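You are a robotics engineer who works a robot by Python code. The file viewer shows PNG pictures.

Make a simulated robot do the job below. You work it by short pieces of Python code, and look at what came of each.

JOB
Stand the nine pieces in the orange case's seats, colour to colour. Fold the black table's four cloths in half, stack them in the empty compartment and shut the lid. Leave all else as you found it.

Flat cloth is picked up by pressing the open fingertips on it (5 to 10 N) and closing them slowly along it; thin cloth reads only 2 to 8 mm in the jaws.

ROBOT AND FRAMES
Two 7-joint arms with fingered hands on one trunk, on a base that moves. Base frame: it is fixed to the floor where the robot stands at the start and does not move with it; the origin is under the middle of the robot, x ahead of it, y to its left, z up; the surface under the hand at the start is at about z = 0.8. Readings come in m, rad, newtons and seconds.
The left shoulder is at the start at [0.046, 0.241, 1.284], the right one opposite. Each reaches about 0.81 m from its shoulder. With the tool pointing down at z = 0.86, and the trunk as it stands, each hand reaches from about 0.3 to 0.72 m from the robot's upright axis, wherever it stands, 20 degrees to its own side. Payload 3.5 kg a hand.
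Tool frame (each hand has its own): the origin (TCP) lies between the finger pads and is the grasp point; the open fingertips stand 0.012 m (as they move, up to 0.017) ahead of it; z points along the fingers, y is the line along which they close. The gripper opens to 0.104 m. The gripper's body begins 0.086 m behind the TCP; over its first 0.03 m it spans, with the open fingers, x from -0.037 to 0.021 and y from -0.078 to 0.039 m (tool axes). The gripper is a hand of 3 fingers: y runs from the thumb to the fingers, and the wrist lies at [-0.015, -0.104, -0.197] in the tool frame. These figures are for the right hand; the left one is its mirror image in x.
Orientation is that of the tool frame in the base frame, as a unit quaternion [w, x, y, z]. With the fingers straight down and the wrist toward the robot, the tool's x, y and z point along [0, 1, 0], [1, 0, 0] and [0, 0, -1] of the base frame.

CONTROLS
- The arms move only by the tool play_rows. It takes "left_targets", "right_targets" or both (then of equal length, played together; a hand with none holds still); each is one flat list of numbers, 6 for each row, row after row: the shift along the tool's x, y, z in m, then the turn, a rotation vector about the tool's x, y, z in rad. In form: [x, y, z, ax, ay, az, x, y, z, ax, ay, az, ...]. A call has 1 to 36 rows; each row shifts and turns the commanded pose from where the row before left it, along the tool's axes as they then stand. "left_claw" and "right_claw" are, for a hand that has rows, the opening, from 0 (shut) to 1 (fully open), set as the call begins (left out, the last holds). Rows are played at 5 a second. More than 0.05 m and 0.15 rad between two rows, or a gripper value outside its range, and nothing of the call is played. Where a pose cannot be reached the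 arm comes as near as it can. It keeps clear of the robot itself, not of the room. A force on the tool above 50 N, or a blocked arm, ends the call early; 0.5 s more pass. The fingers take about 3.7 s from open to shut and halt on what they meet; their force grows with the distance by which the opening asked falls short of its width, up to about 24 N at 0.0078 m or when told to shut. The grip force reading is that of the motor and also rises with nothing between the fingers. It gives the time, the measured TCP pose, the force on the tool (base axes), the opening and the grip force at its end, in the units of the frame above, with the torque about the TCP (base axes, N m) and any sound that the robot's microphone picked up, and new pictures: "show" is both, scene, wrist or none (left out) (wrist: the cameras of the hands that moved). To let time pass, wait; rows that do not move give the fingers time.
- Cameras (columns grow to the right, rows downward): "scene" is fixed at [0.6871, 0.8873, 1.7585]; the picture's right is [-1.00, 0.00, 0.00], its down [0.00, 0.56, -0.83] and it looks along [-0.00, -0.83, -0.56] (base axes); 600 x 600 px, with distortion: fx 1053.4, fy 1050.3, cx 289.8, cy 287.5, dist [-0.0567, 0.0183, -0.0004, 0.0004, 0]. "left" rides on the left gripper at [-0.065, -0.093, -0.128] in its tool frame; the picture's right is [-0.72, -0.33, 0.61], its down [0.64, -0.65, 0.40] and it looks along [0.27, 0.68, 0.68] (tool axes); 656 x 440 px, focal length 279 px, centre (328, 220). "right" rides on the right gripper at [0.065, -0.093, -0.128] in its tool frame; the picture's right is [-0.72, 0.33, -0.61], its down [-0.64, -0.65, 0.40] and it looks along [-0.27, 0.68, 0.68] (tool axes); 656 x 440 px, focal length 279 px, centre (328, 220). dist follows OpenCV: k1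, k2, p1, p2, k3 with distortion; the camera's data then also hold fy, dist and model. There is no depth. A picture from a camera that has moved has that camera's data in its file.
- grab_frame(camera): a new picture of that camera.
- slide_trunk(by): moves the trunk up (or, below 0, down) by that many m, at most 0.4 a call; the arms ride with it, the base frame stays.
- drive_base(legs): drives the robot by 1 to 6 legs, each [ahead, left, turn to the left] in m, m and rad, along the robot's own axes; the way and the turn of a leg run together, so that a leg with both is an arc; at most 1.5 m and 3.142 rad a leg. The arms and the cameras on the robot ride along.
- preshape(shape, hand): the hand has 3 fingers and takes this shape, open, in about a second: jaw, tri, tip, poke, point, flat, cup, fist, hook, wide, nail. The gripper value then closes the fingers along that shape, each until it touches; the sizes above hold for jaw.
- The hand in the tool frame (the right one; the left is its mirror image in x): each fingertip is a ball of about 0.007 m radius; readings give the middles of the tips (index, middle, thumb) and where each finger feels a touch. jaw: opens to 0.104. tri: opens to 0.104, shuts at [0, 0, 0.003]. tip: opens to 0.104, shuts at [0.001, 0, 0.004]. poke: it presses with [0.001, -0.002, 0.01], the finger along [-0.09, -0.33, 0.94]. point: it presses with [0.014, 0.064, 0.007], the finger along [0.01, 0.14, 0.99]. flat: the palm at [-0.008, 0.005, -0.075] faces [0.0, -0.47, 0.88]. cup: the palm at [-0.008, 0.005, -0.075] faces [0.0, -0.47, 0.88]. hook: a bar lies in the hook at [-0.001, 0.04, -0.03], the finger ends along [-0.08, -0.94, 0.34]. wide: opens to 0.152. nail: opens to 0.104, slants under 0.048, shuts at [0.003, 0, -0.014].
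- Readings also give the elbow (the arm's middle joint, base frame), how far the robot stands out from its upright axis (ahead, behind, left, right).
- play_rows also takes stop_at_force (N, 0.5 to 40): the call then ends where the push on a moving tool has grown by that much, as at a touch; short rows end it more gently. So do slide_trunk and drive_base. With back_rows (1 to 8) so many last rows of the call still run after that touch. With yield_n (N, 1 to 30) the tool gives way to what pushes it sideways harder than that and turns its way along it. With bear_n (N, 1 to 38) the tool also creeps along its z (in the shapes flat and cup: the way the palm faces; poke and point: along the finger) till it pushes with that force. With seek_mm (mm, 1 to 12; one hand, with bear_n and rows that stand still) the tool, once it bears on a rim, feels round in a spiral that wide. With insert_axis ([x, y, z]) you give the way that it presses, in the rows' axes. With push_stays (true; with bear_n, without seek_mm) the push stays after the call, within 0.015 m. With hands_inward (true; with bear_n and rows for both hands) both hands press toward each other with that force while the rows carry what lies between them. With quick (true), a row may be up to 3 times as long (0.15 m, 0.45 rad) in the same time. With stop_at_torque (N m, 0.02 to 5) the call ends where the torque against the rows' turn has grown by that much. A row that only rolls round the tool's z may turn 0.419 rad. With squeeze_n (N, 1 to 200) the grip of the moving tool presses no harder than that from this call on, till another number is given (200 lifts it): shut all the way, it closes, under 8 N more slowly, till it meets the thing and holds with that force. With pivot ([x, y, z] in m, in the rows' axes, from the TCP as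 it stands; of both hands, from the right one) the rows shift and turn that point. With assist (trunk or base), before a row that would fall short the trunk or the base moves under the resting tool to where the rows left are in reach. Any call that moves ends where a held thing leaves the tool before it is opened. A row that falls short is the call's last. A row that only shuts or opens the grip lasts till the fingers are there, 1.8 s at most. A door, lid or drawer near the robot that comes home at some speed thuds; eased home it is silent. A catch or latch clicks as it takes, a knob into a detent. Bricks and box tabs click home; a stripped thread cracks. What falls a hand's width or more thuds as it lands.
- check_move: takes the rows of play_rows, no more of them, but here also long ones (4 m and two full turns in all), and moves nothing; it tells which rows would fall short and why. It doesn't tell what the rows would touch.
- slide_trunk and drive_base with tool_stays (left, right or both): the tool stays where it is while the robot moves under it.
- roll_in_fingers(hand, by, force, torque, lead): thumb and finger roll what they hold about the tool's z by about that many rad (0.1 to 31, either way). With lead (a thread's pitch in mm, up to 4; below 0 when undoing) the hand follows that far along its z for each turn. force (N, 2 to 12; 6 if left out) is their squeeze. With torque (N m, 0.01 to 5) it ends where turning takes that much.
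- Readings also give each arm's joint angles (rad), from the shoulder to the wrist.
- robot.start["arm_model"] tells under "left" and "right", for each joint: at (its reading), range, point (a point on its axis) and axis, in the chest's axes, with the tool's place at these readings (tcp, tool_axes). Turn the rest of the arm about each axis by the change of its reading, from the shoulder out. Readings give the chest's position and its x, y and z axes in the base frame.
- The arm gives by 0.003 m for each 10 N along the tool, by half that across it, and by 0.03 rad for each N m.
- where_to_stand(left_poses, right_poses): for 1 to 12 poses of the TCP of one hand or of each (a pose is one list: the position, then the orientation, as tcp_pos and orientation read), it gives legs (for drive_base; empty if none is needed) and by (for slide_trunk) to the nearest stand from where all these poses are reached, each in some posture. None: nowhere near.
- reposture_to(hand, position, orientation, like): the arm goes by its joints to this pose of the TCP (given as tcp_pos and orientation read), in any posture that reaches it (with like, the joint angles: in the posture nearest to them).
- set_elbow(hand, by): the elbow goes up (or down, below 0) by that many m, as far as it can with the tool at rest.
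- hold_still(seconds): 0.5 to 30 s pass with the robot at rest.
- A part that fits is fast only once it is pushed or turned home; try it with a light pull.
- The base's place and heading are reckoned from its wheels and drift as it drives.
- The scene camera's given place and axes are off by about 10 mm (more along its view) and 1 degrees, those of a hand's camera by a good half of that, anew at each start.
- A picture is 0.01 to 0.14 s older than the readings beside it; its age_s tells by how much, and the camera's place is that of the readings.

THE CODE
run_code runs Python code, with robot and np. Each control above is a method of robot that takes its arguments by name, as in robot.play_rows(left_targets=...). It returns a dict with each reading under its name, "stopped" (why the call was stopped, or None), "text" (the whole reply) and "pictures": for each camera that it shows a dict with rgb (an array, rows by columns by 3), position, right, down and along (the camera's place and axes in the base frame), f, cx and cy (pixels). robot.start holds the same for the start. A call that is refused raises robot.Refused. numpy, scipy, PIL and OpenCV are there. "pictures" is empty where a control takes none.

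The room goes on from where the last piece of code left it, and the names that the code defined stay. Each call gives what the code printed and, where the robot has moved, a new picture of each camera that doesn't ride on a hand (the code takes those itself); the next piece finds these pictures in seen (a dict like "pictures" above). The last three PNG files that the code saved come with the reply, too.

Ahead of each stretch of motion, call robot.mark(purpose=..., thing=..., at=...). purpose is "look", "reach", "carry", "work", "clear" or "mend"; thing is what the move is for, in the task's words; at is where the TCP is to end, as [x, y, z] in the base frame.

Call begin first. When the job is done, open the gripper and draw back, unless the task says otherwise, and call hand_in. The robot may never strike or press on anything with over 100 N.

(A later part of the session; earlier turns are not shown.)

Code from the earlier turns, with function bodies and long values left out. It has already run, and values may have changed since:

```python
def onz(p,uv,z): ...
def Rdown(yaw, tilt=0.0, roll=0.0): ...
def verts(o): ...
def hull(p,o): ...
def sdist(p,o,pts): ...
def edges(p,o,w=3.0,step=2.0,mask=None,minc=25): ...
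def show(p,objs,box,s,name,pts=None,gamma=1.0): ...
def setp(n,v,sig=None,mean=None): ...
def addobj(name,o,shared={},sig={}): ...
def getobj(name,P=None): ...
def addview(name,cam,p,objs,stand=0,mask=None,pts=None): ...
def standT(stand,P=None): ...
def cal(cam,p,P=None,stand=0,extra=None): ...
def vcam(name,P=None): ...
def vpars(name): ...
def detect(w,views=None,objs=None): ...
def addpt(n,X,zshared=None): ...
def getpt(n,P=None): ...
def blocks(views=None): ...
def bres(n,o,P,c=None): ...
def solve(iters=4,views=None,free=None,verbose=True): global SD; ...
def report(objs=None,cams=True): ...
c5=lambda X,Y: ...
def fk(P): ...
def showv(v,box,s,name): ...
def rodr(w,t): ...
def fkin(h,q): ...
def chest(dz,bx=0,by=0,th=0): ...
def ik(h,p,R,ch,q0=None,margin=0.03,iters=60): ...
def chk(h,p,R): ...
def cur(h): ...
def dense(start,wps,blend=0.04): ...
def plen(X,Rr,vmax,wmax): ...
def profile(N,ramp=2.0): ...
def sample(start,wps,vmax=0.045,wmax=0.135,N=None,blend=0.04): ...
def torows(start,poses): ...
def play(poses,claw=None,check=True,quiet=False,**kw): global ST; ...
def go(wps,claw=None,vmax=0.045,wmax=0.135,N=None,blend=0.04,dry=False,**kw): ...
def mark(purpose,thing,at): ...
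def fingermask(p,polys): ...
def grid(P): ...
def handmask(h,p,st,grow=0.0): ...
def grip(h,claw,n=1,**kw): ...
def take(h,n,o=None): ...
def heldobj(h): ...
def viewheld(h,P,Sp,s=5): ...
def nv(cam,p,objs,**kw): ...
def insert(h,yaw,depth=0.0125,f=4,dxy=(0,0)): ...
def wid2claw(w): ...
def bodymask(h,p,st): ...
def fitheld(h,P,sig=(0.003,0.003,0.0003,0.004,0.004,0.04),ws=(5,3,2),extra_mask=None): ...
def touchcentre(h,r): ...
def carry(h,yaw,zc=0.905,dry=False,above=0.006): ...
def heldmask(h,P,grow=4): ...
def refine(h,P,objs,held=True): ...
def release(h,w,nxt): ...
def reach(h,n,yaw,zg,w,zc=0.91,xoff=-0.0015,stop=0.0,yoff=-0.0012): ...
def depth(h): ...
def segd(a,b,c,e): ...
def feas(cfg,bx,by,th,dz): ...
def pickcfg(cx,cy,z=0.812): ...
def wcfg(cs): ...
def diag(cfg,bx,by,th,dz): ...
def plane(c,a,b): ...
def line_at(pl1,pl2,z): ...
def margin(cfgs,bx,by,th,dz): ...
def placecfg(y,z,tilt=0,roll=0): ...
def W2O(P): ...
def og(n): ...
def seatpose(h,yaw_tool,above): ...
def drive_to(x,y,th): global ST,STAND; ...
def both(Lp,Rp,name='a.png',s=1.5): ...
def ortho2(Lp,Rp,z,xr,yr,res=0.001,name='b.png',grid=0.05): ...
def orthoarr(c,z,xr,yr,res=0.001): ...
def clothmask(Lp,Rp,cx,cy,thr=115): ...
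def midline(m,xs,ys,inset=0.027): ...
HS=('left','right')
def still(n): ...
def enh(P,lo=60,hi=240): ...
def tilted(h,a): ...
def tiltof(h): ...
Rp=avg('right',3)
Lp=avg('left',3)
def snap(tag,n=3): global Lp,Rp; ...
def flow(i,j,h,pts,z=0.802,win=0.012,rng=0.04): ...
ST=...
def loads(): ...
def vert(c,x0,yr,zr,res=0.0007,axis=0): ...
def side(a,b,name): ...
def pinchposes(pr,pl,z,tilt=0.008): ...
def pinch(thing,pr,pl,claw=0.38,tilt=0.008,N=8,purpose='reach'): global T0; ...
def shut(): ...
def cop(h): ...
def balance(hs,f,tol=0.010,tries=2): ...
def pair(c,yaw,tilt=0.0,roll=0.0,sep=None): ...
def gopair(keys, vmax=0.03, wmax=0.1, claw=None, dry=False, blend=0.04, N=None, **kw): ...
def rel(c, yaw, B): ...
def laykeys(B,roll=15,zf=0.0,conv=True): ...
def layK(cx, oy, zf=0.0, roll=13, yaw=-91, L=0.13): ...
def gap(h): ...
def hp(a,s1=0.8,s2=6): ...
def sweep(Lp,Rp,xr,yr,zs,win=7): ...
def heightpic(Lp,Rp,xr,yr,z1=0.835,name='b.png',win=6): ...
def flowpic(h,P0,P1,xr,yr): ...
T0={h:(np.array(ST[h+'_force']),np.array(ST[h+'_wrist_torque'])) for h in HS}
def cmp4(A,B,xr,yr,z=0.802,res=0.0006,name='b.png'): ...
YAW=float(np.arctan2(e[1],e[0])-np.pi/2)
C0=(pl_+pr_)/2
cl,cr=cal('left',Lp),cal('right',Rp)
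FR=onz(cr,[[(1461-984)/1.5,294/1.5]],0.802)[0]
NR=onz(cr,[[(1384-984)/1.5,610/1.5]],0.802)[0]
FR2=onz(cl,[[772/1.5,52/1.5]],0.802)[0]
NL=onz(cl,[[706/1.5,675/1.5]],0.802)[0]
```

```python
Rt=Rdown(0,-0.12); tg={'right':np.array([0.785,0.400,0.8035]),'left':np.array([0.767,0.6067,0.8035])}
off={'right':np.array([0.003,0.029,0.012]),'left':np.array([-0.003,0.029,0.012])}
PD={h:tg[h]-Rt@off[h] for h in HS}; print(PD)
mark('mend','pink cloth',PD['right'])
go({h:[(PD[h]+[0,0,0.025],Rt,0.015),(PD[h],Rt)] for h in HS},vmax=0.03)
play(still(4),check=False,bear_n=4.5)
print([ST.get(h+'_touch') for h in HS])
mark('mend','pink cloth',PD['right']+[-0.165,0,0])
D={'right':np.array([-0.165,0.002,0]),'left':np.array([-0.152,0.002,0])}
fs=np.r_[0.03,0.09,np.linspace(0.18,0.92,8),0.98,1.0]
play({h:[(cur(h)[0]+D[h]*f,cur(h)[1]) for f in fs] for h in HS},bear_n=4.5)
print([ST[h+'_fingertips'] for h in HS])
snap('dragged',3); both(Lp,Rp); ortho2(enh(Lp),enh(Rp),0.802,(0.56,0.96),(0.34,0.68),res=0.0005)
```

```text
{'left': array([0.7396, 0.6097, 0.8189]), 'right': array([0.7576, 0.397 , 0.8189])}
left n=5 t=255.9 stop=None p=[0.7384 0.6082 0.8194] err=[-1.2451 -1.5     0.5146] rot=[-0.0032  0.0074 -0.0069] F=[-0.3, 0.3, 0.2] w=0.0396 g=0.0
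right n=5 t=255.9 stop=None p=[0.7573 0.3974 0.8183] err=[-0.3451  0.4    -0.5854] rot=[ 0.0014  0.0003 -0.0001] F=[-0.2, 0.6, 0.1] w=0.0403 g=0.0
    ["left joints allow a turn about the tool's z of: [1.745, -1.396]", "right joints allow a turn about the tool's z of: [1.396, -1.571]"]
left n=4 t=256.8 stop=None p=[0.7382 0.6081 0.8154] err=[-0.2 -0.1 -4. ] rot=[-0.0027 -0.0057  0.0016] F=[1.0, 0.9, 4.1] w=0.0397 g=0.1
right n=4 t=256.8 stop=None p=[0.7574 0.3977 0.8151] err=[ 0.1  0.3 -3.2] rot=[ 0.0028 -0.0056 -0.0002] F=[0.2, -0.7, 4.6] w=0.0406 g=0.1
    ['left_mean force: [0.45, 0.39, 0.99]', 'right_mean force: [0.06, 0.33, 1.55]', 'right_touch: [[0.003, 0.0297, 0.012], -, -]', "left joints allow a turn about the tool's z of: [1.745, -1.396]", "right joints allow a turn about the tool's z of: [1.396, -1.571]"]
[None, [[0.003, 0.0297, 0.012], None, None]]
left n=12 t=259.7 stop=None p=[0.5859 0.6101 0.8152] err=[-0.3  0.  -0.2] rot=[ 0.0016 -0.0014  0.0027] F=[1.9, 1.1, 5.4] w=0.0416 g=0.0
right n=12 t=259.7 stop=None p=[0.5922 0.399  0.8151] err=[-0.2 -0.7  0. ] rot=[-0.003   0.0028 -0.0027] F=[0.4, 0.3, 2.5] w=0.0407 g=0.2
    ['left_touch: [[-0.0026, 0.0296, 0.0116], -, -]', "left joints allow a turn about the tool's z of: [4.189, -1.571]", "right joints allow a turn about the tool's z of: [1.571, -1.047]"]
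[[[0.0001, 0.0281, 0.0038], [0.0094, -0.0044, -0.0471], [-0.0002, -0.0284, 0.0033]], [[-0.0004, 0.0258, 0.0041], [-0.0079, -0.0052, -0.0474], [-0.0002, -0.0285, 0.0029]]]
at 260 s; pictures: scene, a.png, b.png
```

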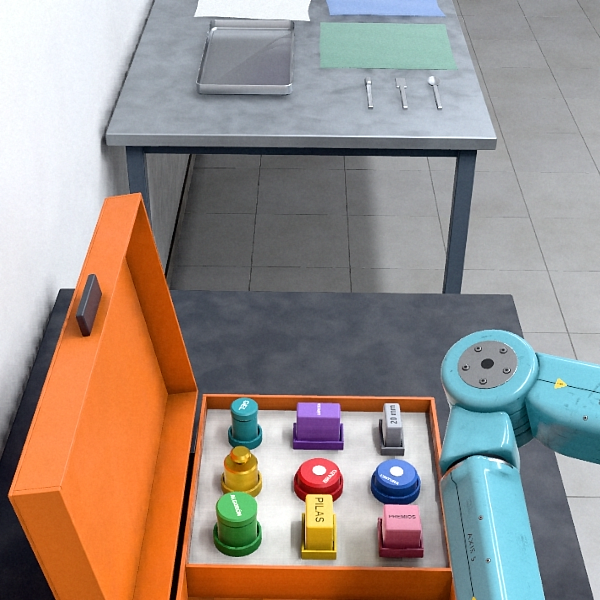

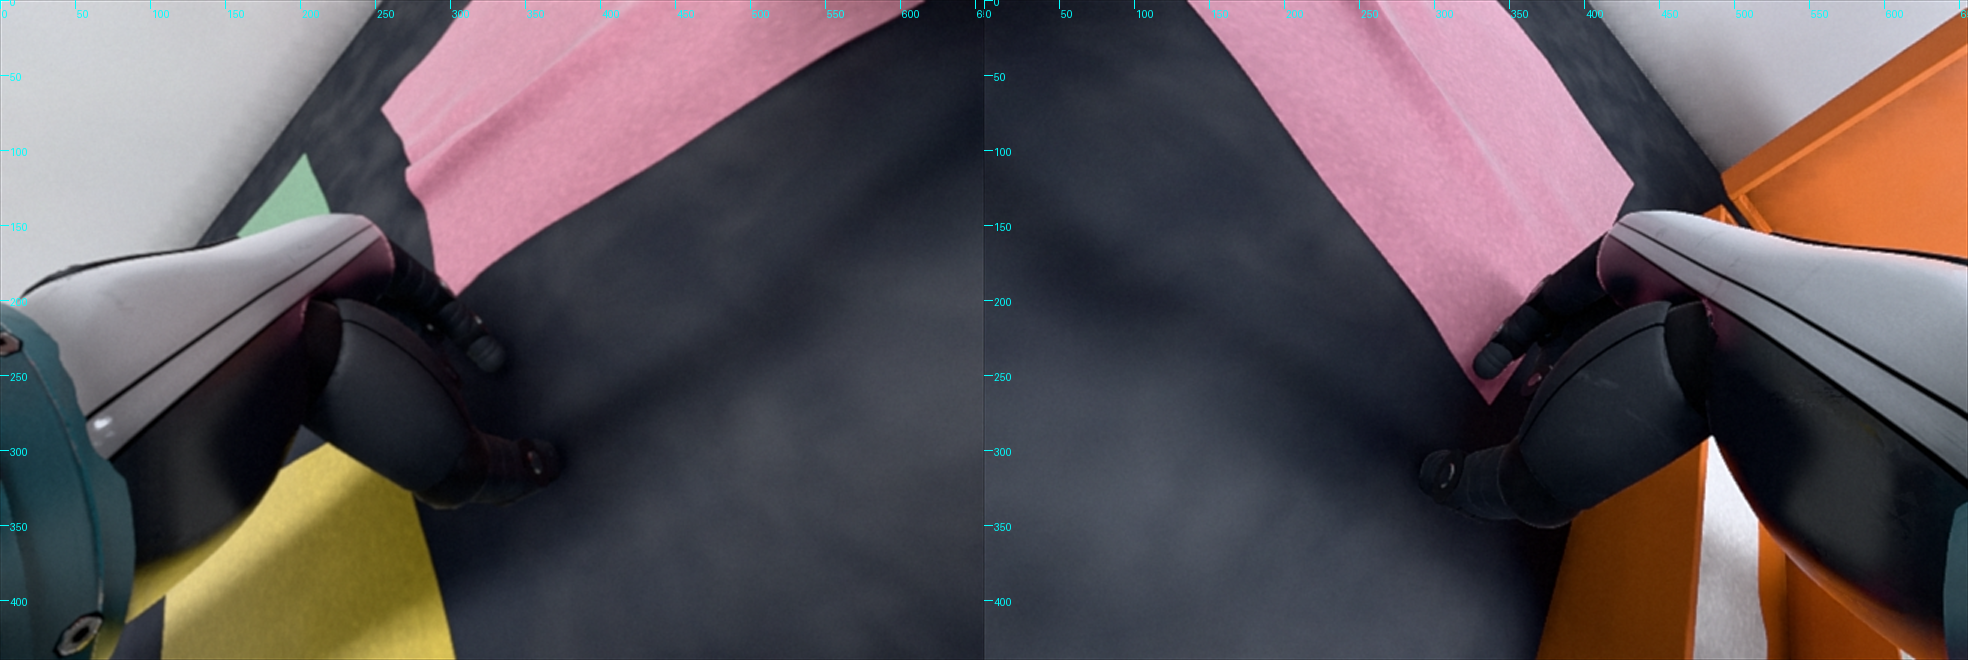

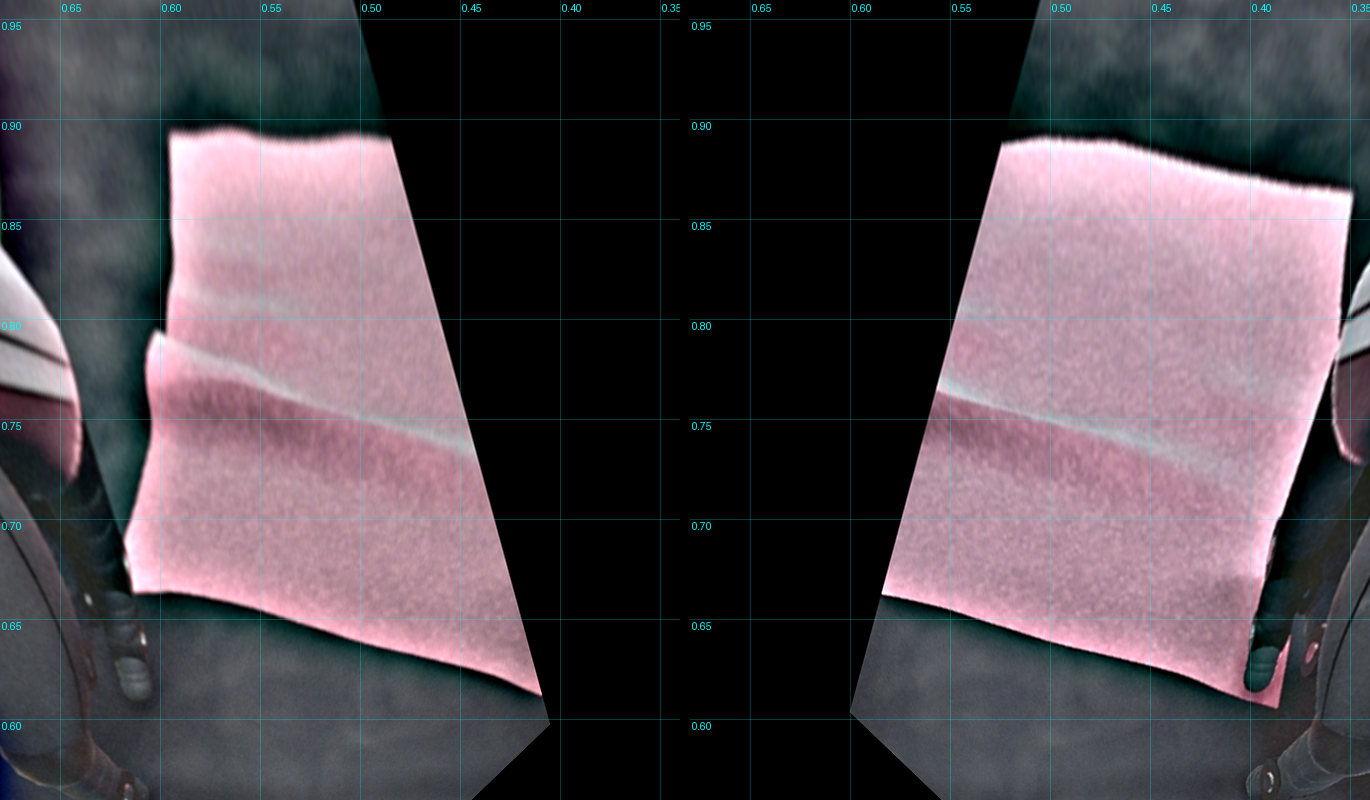

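```python
h='left'; p,R=cur(h); q=np.array([0.715,0.582,0.8025])-Rt@off[h]
mark('mend','pink cloth',q)
go({h:[(p+[0.01,0,0.022],Rt,0.012),(q+[0,0,0.02],Rt,0.012),(q,Rt)]},vmax=0.03)
play({h:[cur(h)]*3},check=False,bear_n=6)
print(ST.get(h+'_touch'))
p,R=cur(h); fs=[0.08,0.25,0.45,0.65,0.85,1.0]
play({h:[(p+np.array([-0.062,0.008,0])*f,R) for f in fs]},bear_n=6)
snap('dragged',3); both(Lp,Rp); ortho2(enh(Lp),enh(Rp),0.802,(0.56,0.96),(0.34,0.68),res=0.0005)
```

```text
left n=7 t=261.6 stop=None p=[0.6869 0.5849 0.8162] err=[-0.7451 -0.1    -1.6854] rot=[ 0.0042  0.006  -0.0017] F=[0.6, 1.6, 1.9] w=0.0374 g=0.0
    ['right_touch: [[0.0021, 0.0289, 0.0117], -, -]', "left joints allow a turn about the tool's z of: [2.269, -1.92]"]
left n=3 t=262.7 stop=None p=[0.687  0.5845 0.8153] err=[ 0.1 -0.4 -0.9] rot=[-0.0027 -0.0114  0.0016] F=[1.0, 1.6, 8.5] w=0.039 g=0.1
    ['left_mean force: [0.88, 0.96, 5.05]', 'left_touch: [[-0.003, 0.0283, 0.0118], -, -]', 'right_mean force: [-0.17, 0.09, 3.22]', "left joints allow a turn about the tool's z of: [2.269, -1.92]"]
[[-0.003, 0.0283, 0.0118], None, None]
left n=6 t=264.4 stop=None p=[0.6248 0.5929 0.8157] err=[-0.2  0.4  0.4] rot=[ 0.0013  0.0071 -0.0015] F=[2.7, -0.4, 2.1] w=0.0392 g=0.1
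    ['right_touch: [[0.003, 0.0288, 0.013], -, -]', "left joints allow a turn about the tool's z of: [3.84, -1.92]"]
at 264 s; pictures: scene, a.png, b.png
```

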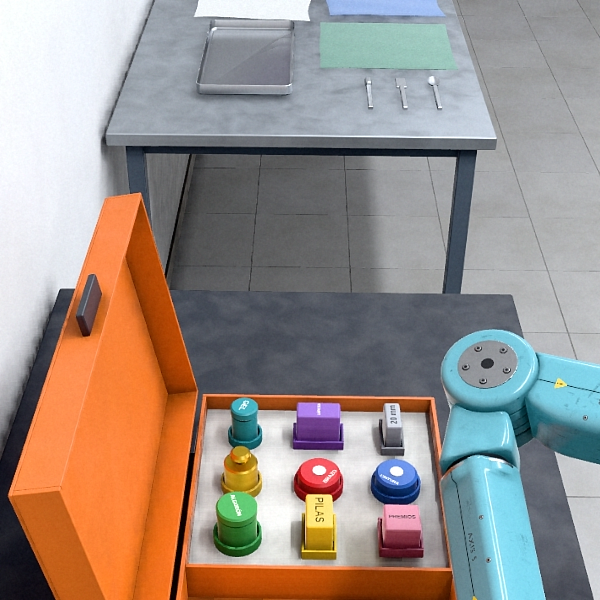

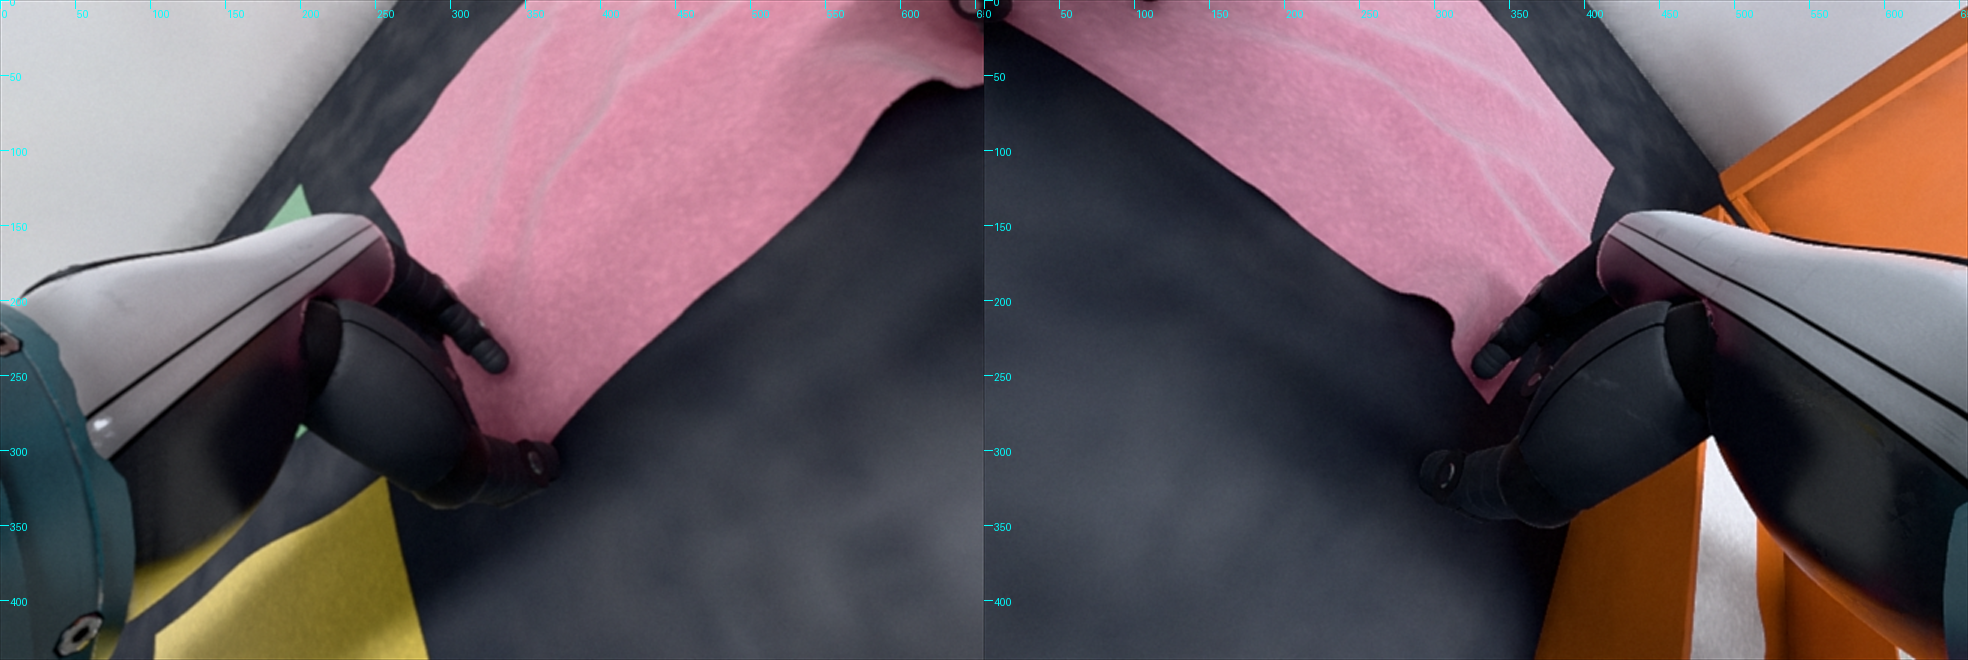

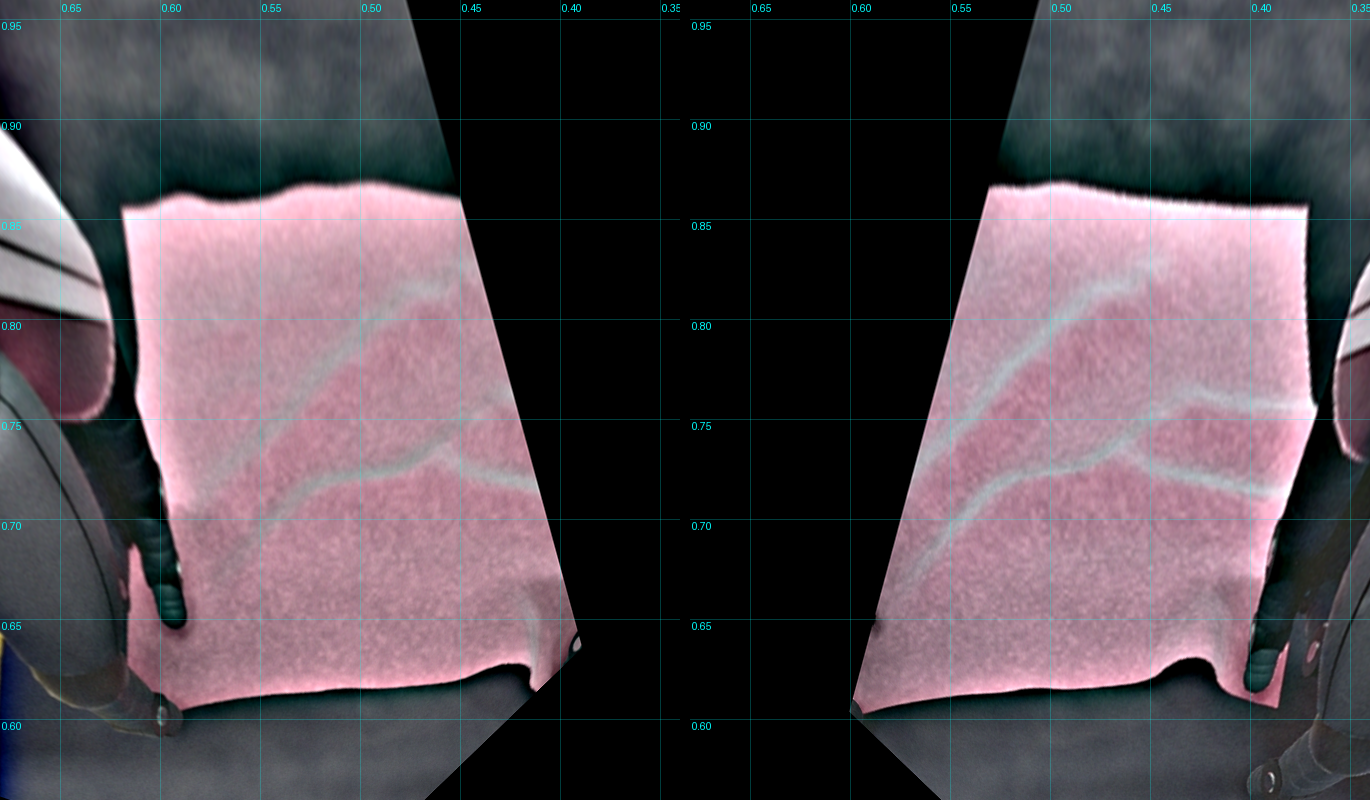

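```python
mark('mend','pink cloth',[0.73,0.40,0.815])
R0_=Rdown(0,0)
go({'left':[(cur('left')[0]+[0,0,0.03],Rt,0.02),(np.array([0.63,0.60,0.915]),R0_)],'right':[(cur('right')[0]+[0,0,0.03],Rt,0.02),(np.array([0.63,0.40,0.915]),R0_)]},vmax=0.03)
snap('pink_look2',6); both(Lp,Rp); ortho2(enh(Lp),enh(Rp),0.802,(0.56,0.90),(0.34,0.66),res=0.0004)
Z,C,xs,ys=heightpic(Lp,Rp,(0.58,0.88),(0.36,0.64),z1=0.82,name='c.png',win=4)
```

```text
left n=6 t=266.1 stop=None p=[0.6303 0.6004 0.9137] err=[ 0.3  0.4 -1.3] rot=[-0.0057  0.0028  0.0028] F=[-0.1, 0.5, 0.2] w=0.039 g=0.1
right n=6 t=266.1 stop=None p=[0.6305 0.4001 0.9131] err=[ 0.5  0.1 -1.9] rot=[ 0.0042 -0.0014  0.0071] F=[-0.7, 0.1, -0.2] w=0.0409 g=0.1
    ["left joints allow a turn about the tool's z of: [4.189, -2.094]", "right joints allow a turn about the tool's z of: [1.571, -4.189]"]
at 266 s; pictures: scene, a.png, b.png, c.png
```

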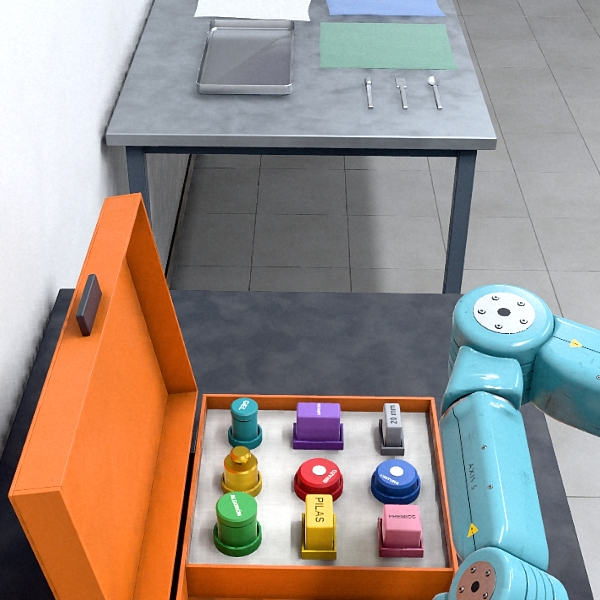

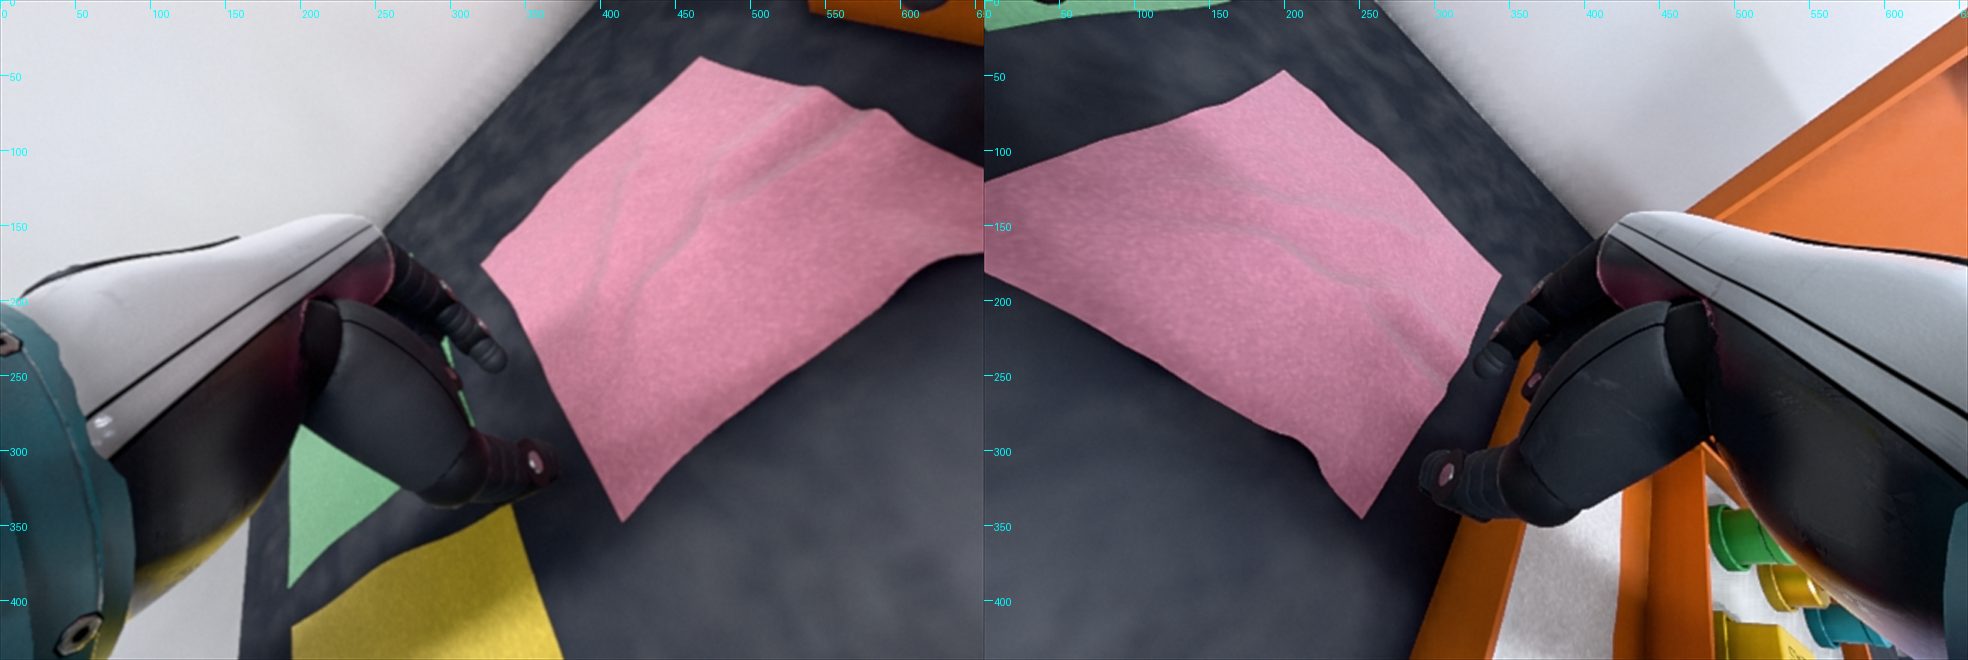

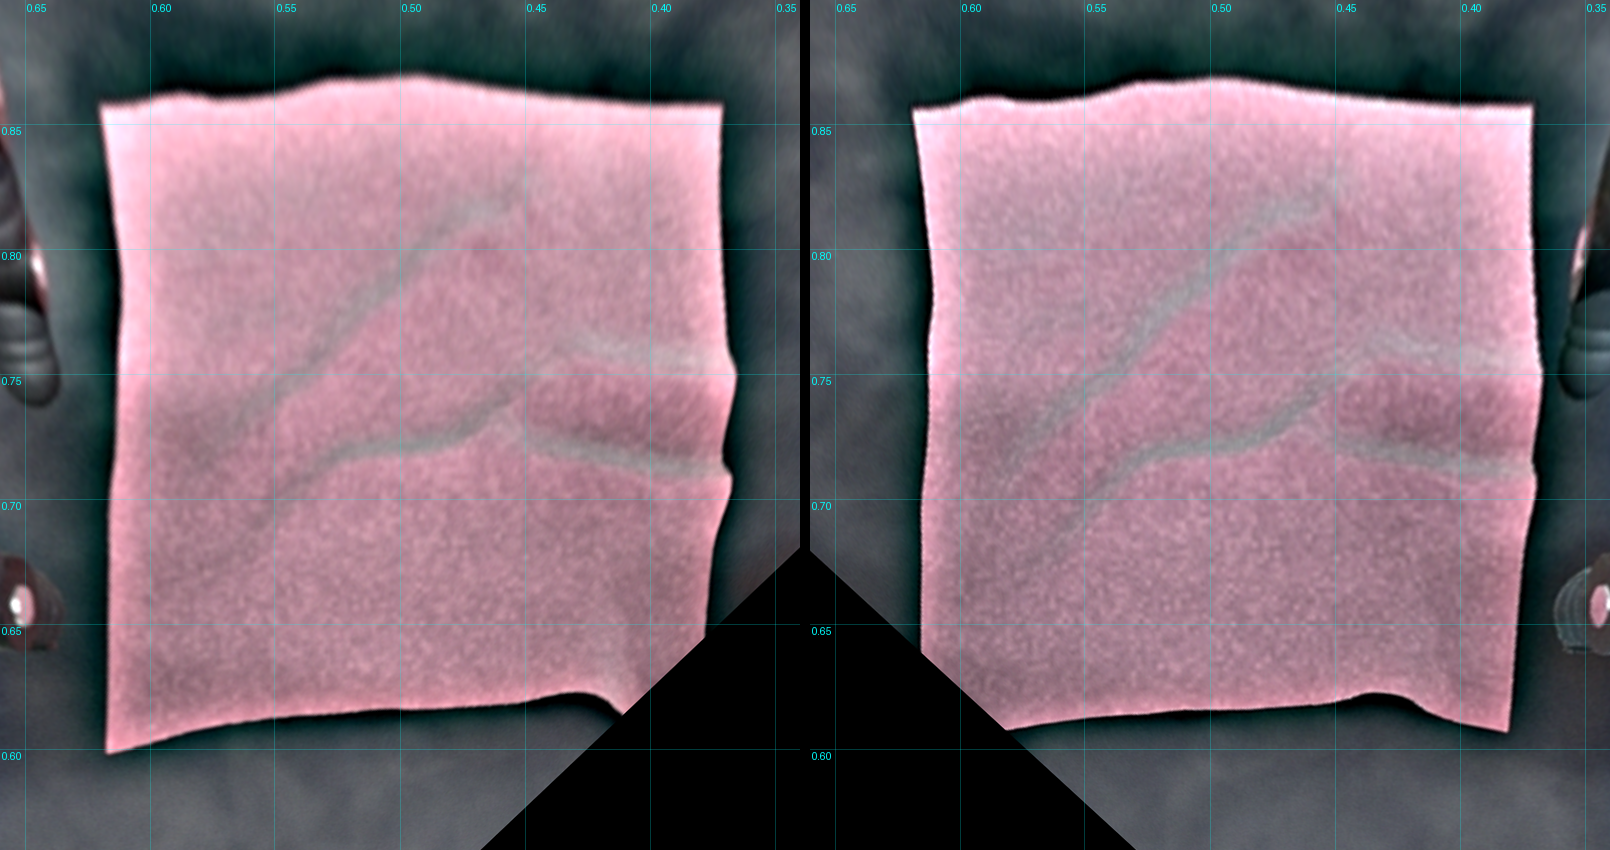

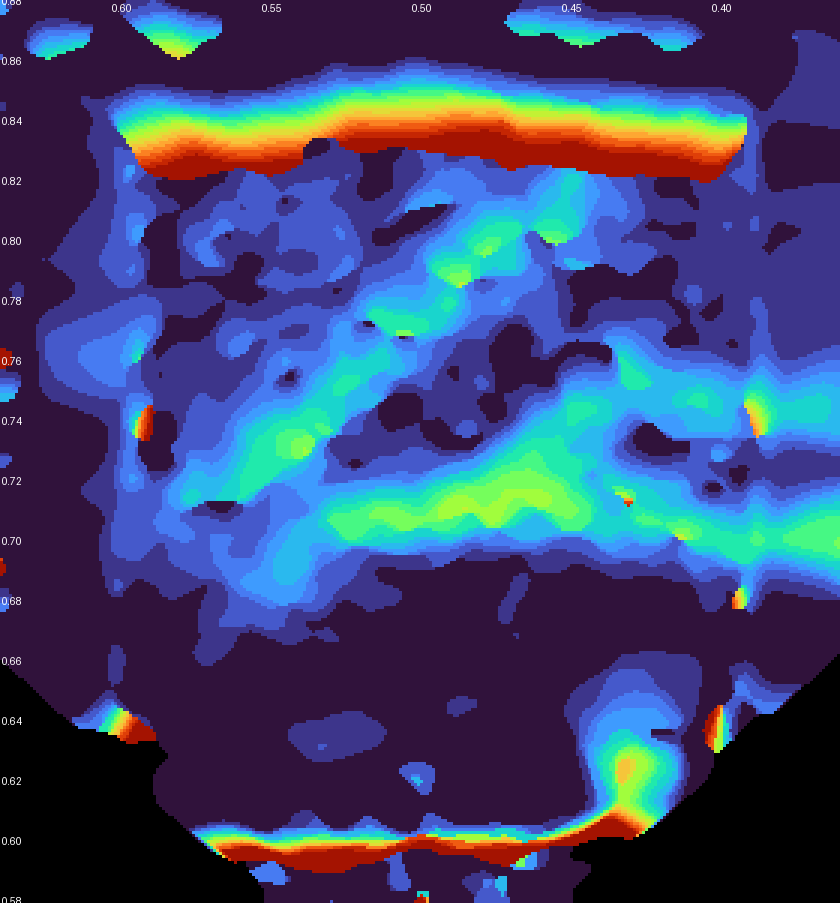

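```python
def press(thing,pr,pl,claw=0.36,tl={'left':0.003,'right':0.0},f=9,purpose='reach',N=None):
    global T0
    e=np.array(pl)-np.array(pr); yaw=np.arctan2(e[1],e[0])-np.pi/2
    PP={'right':(np.r_[pr,0.8155],Rdown(yaw,tl['right'])),'left':(np.r_[pl,0.8155],Rdown(yaw,tl['left']))}
    mark(purpose,thing,PP['right'][0])
    go({h:[(p+[0,0,0.03],R,0.022),(p,R)] for h,(p,R) in PP.items()},claw={h:claw for h in HS},vmax=0.03,N=N,squeeze_n=12)
    T0={h:(np.array(ST[h+'_force']),np.array(ST[h+'_wrist_torque'])) for h in HS}
    mark('work',thing,PP['right'][0]-[0,0,0.004])
    play(still(6),check=False,bear_n=f); loads(); print('cop',[round(cop(h),4) for h in HS])
    snap('pressed',3)
pr=np.array([0.7455,0.3915]); pl=np.array([0.7447,0.5935])
press('pink cloth',pr,pl,purpose='mend'); both(Lp,Rp)
```

```text
right n=7 t=268.0 stop=None p=[0.7441 0.3911 0.8152] err=[-1.4 -0.4 -0.3] rot=[-0.      0.0028 -0.004 ] F=[-0.6, 0.2, 0.6] w=0.0391 g=0.1
left n=7 t=268.0 stop=None p=[0.7446 0.5943 0.8147] err=[-0.1  0.8 -0.8] rot=[ 0.0028  0.003  -0.0011] F=[-0.2, 0.3, 0.5] w=0.0378 g=0.0
    ["left joints allow a turn about the tool's z of: [1.92, -1.571]", "right joints allow a turn about the tool's z of: [1.92, -0.698]"]
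left n=6 t=269.7 stop=None p=[0.7449 0.5944 0.8122] err=[ 0.3  0.1 -2.5] rot=[-0.0028 -0.0057  0.0042] F=[-0.4, 2.0, 8.0] w=0.0384 g=0.0
right n=6 t=269.7 stop=None p=[0.7446 0.3923 0.812 ] err=[ 0.5  1.2 -3.2] rot=[-0.0028  0.0028  0.    ] F=[-1.3, -0.3, 9.9] w=0.0348 g=0.1
    ['left_mean force: [-0.11, 1.28, 6.79]', 'left_touch: [-, -, [-0.0042, -0.0318, 0.0121]]', 'right_mean force: [-2.29, -0.29, 7.45]', 'right_touch: [[0.0039, 0.0253, 0.0118], -, -]', "left joints allow a turn about the tool's z of: [1.92, -1.571]", "right joints allow a turn about the tool's z of: [1.745, -0.698]"]
  left dF [-0.2  1.7  7.5] dT [0.   0.05 0.03] [[-0.0001, 0.0258, 0.0033], [0.0094, -0.0044, -0.0471], [0.0009, -0.0271, 0.0033]] [None, None, [-0.0042, -0.0318, 0.0121]] (0.0057, -0.0)
  right dF [-0.7 -0.5  9.3] dT [0.02 0.28 0.02] [[0.0003, 0.0219, 0.004], [-0.009, -0.0035, -0.0487], [-0.0009, -0.027, 0.004]] [[0.0039, 0.0253, 0.0118], None, None] (-0.0057, -0.0028)
cop [np.float64(-0.0064), np.float64(-0.0291)]
at 270 s; pictures: scene, a.png
```

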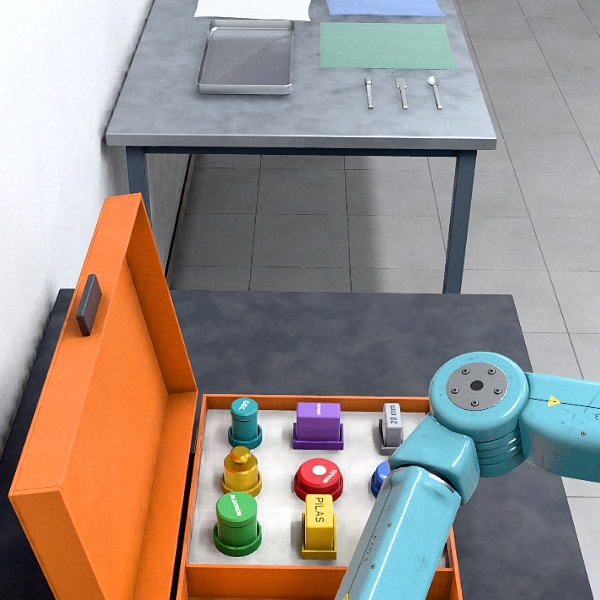

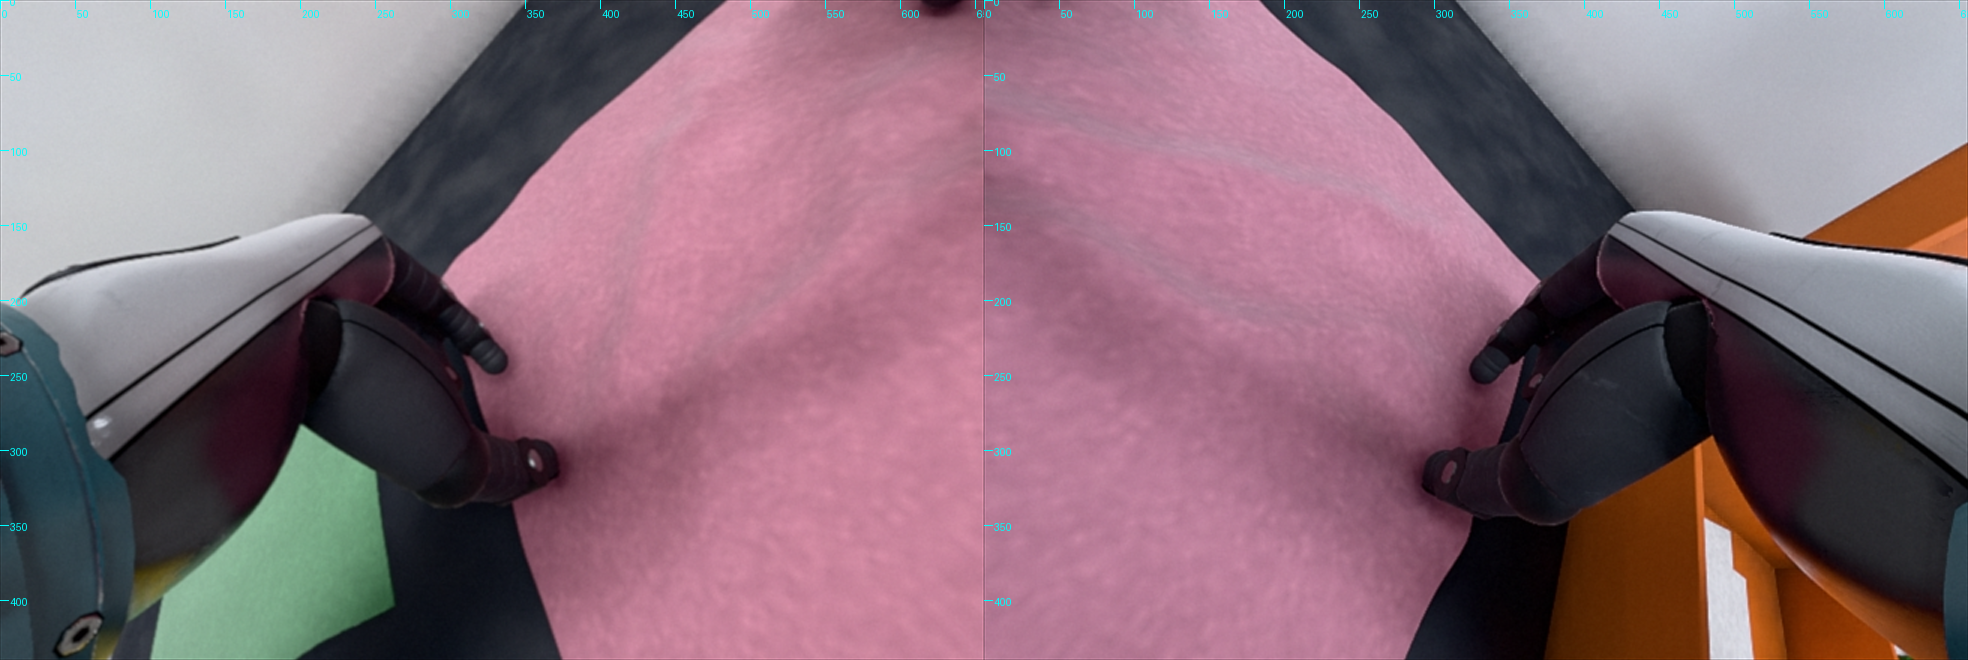

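```python
play({'left':[cur('left')]*3,'right':[tilted('right',-0.009)]*3},check=False,bear_n=9); loads(); print('cop',[round(cop(h),4) for h in HS])
```

```text
left n=3 t=270.9 stop=None p=[0.7449 0.5943 0.8122] err=[ 0.  -0.1  0. ] rot=[0. 0. 0.] F=[-0.9, 2.6, 8.3] w=0.0382 g=0.1
right n=3 t=270.9 stop=None p=[0.7448 0.3917 0.8123] err=[ 0.2 -0.6  0.3] rot=[ 0.0014 -0.0132  0.0028] F=[-2.5, -0.8, 10.3] w=0.0364 g=0.1
    ['left_mean force: [-0.42, 2.75, 8.72]', 'left_touch: [-, -, [-0.0034, -0.0307, 0.0118]]', 'right_mean force: [-2.3, -0.65, 9.44]', 'right_touch: [[0.0033, 0.0288, 0.0129], -, -]', "left joints allow a turn about the tool's z of: [1.92, -1.571]", "right joints allow a turn about the tool's z of: [1.745, -0.698]"]
  left dF [-0.7  2.3  7.8] dT [0.05 0.05 0.05] [[-0.0001, 0.0258, 0.0033], [0.0094, -0.0044, -0.0471], [0.0009, -0.0271, 0.0033]] [None, None, [-0.0034, -0.0307, 0.0118]] (0.0057, -0.0)
  right dF [-1.9 -1.   9.7] dT [-0.01 -0.15  0.01] [[0.0007, 0.0256, 0.0037], [-0.0096, -0.0044, -0.047], [0.0006, -0.0274, 0.0035]] [[0.0033, 0.0288, 0.0129], None, None] (-0.0014, -0.0014)
cop [np.float64(-0.0054), np.float64(0.0178)]
at 271 s; pictures: scene
```

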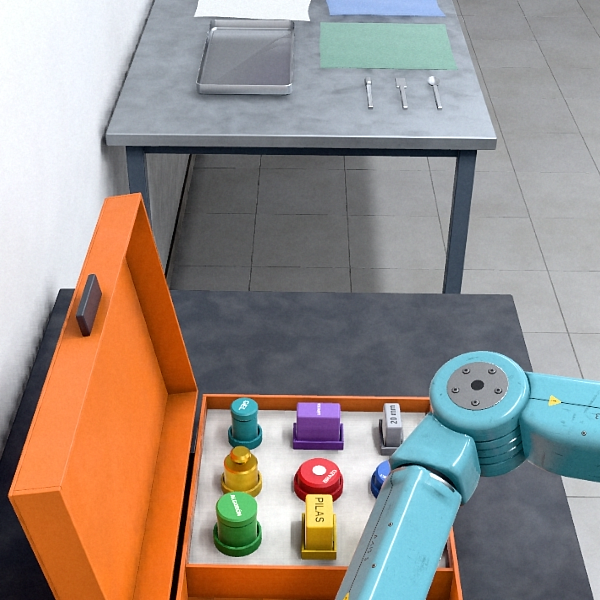

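```python
L1,R1=Lp,Rp
play({'left':[cur('left')]*7,'right':[tilted('right',0.0025)]*7},claw={h:0.08 for h in HS},check=False,bear_n=9,squeeze_n=12); loads()
print([gap(h) for h in HS],[round(cop(h),4) for h in HS])
snap('half',2); both(Lp,Rp); cmp4((L1,R1),(Lp,Rp),(0.62,0.90),(0.35,0.65))
```

```text
left n=7 t=272.8 stop=None p=[0.7449 0.5933 0.81  ] err=[ 0.  -1.  -2.2] rot=[-0.0028 -0.0028 -0.0014] F=[0.8, 1.5, 9.3] w=0.0108 g=10.3
right n=7 t=272.8 stop=None p=[0.7462 0.3912 0.8107] err=[ 1.4 -0.5 -1.6] rot=[-0.0014  0.0011 -0.0028] F=[3.2, -0.9, 9.4] w=0.0116 g=10.5
    ['left_mean force: [2.22, 0.79, 7.49]', 'right_mean force: [2.9, 0.08, 7.51]', 'right_touch: [[0.0033, 0.0081, 0.0111], -, -]', "left joints allow a turn about the tool's z of: [1.92, -1.571]", "right joints allow a turn about the tool's z of: [1.745, -0.698]"]
  left dF [1.  1.2 8.8] dT [-0.03  0.1  -0.02] [[-0.0018, 0.005, 0.0015], [0.0079, -0.0034, -0.0581], [-0.0005, -0.0054, 0.0005]] None (0.0085, -0.0029)
  right dF [ 3.8 -1.1  8.8] dT [0.02 0.01 0.  ] [[0.001, 0.0074, 0.0023], [-0.008, -0.003, -0.0583], [0.0008, -0.007, 0.0006]] [[0.0033, 0.0081, 0.0111], None, None] (0.0, -0.0028)
[0.0105, 0.0145] [np.float64(-0.0129), np.float64(-0.0063)]
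at 273 s; pictures: scene, a.png, b.png
```

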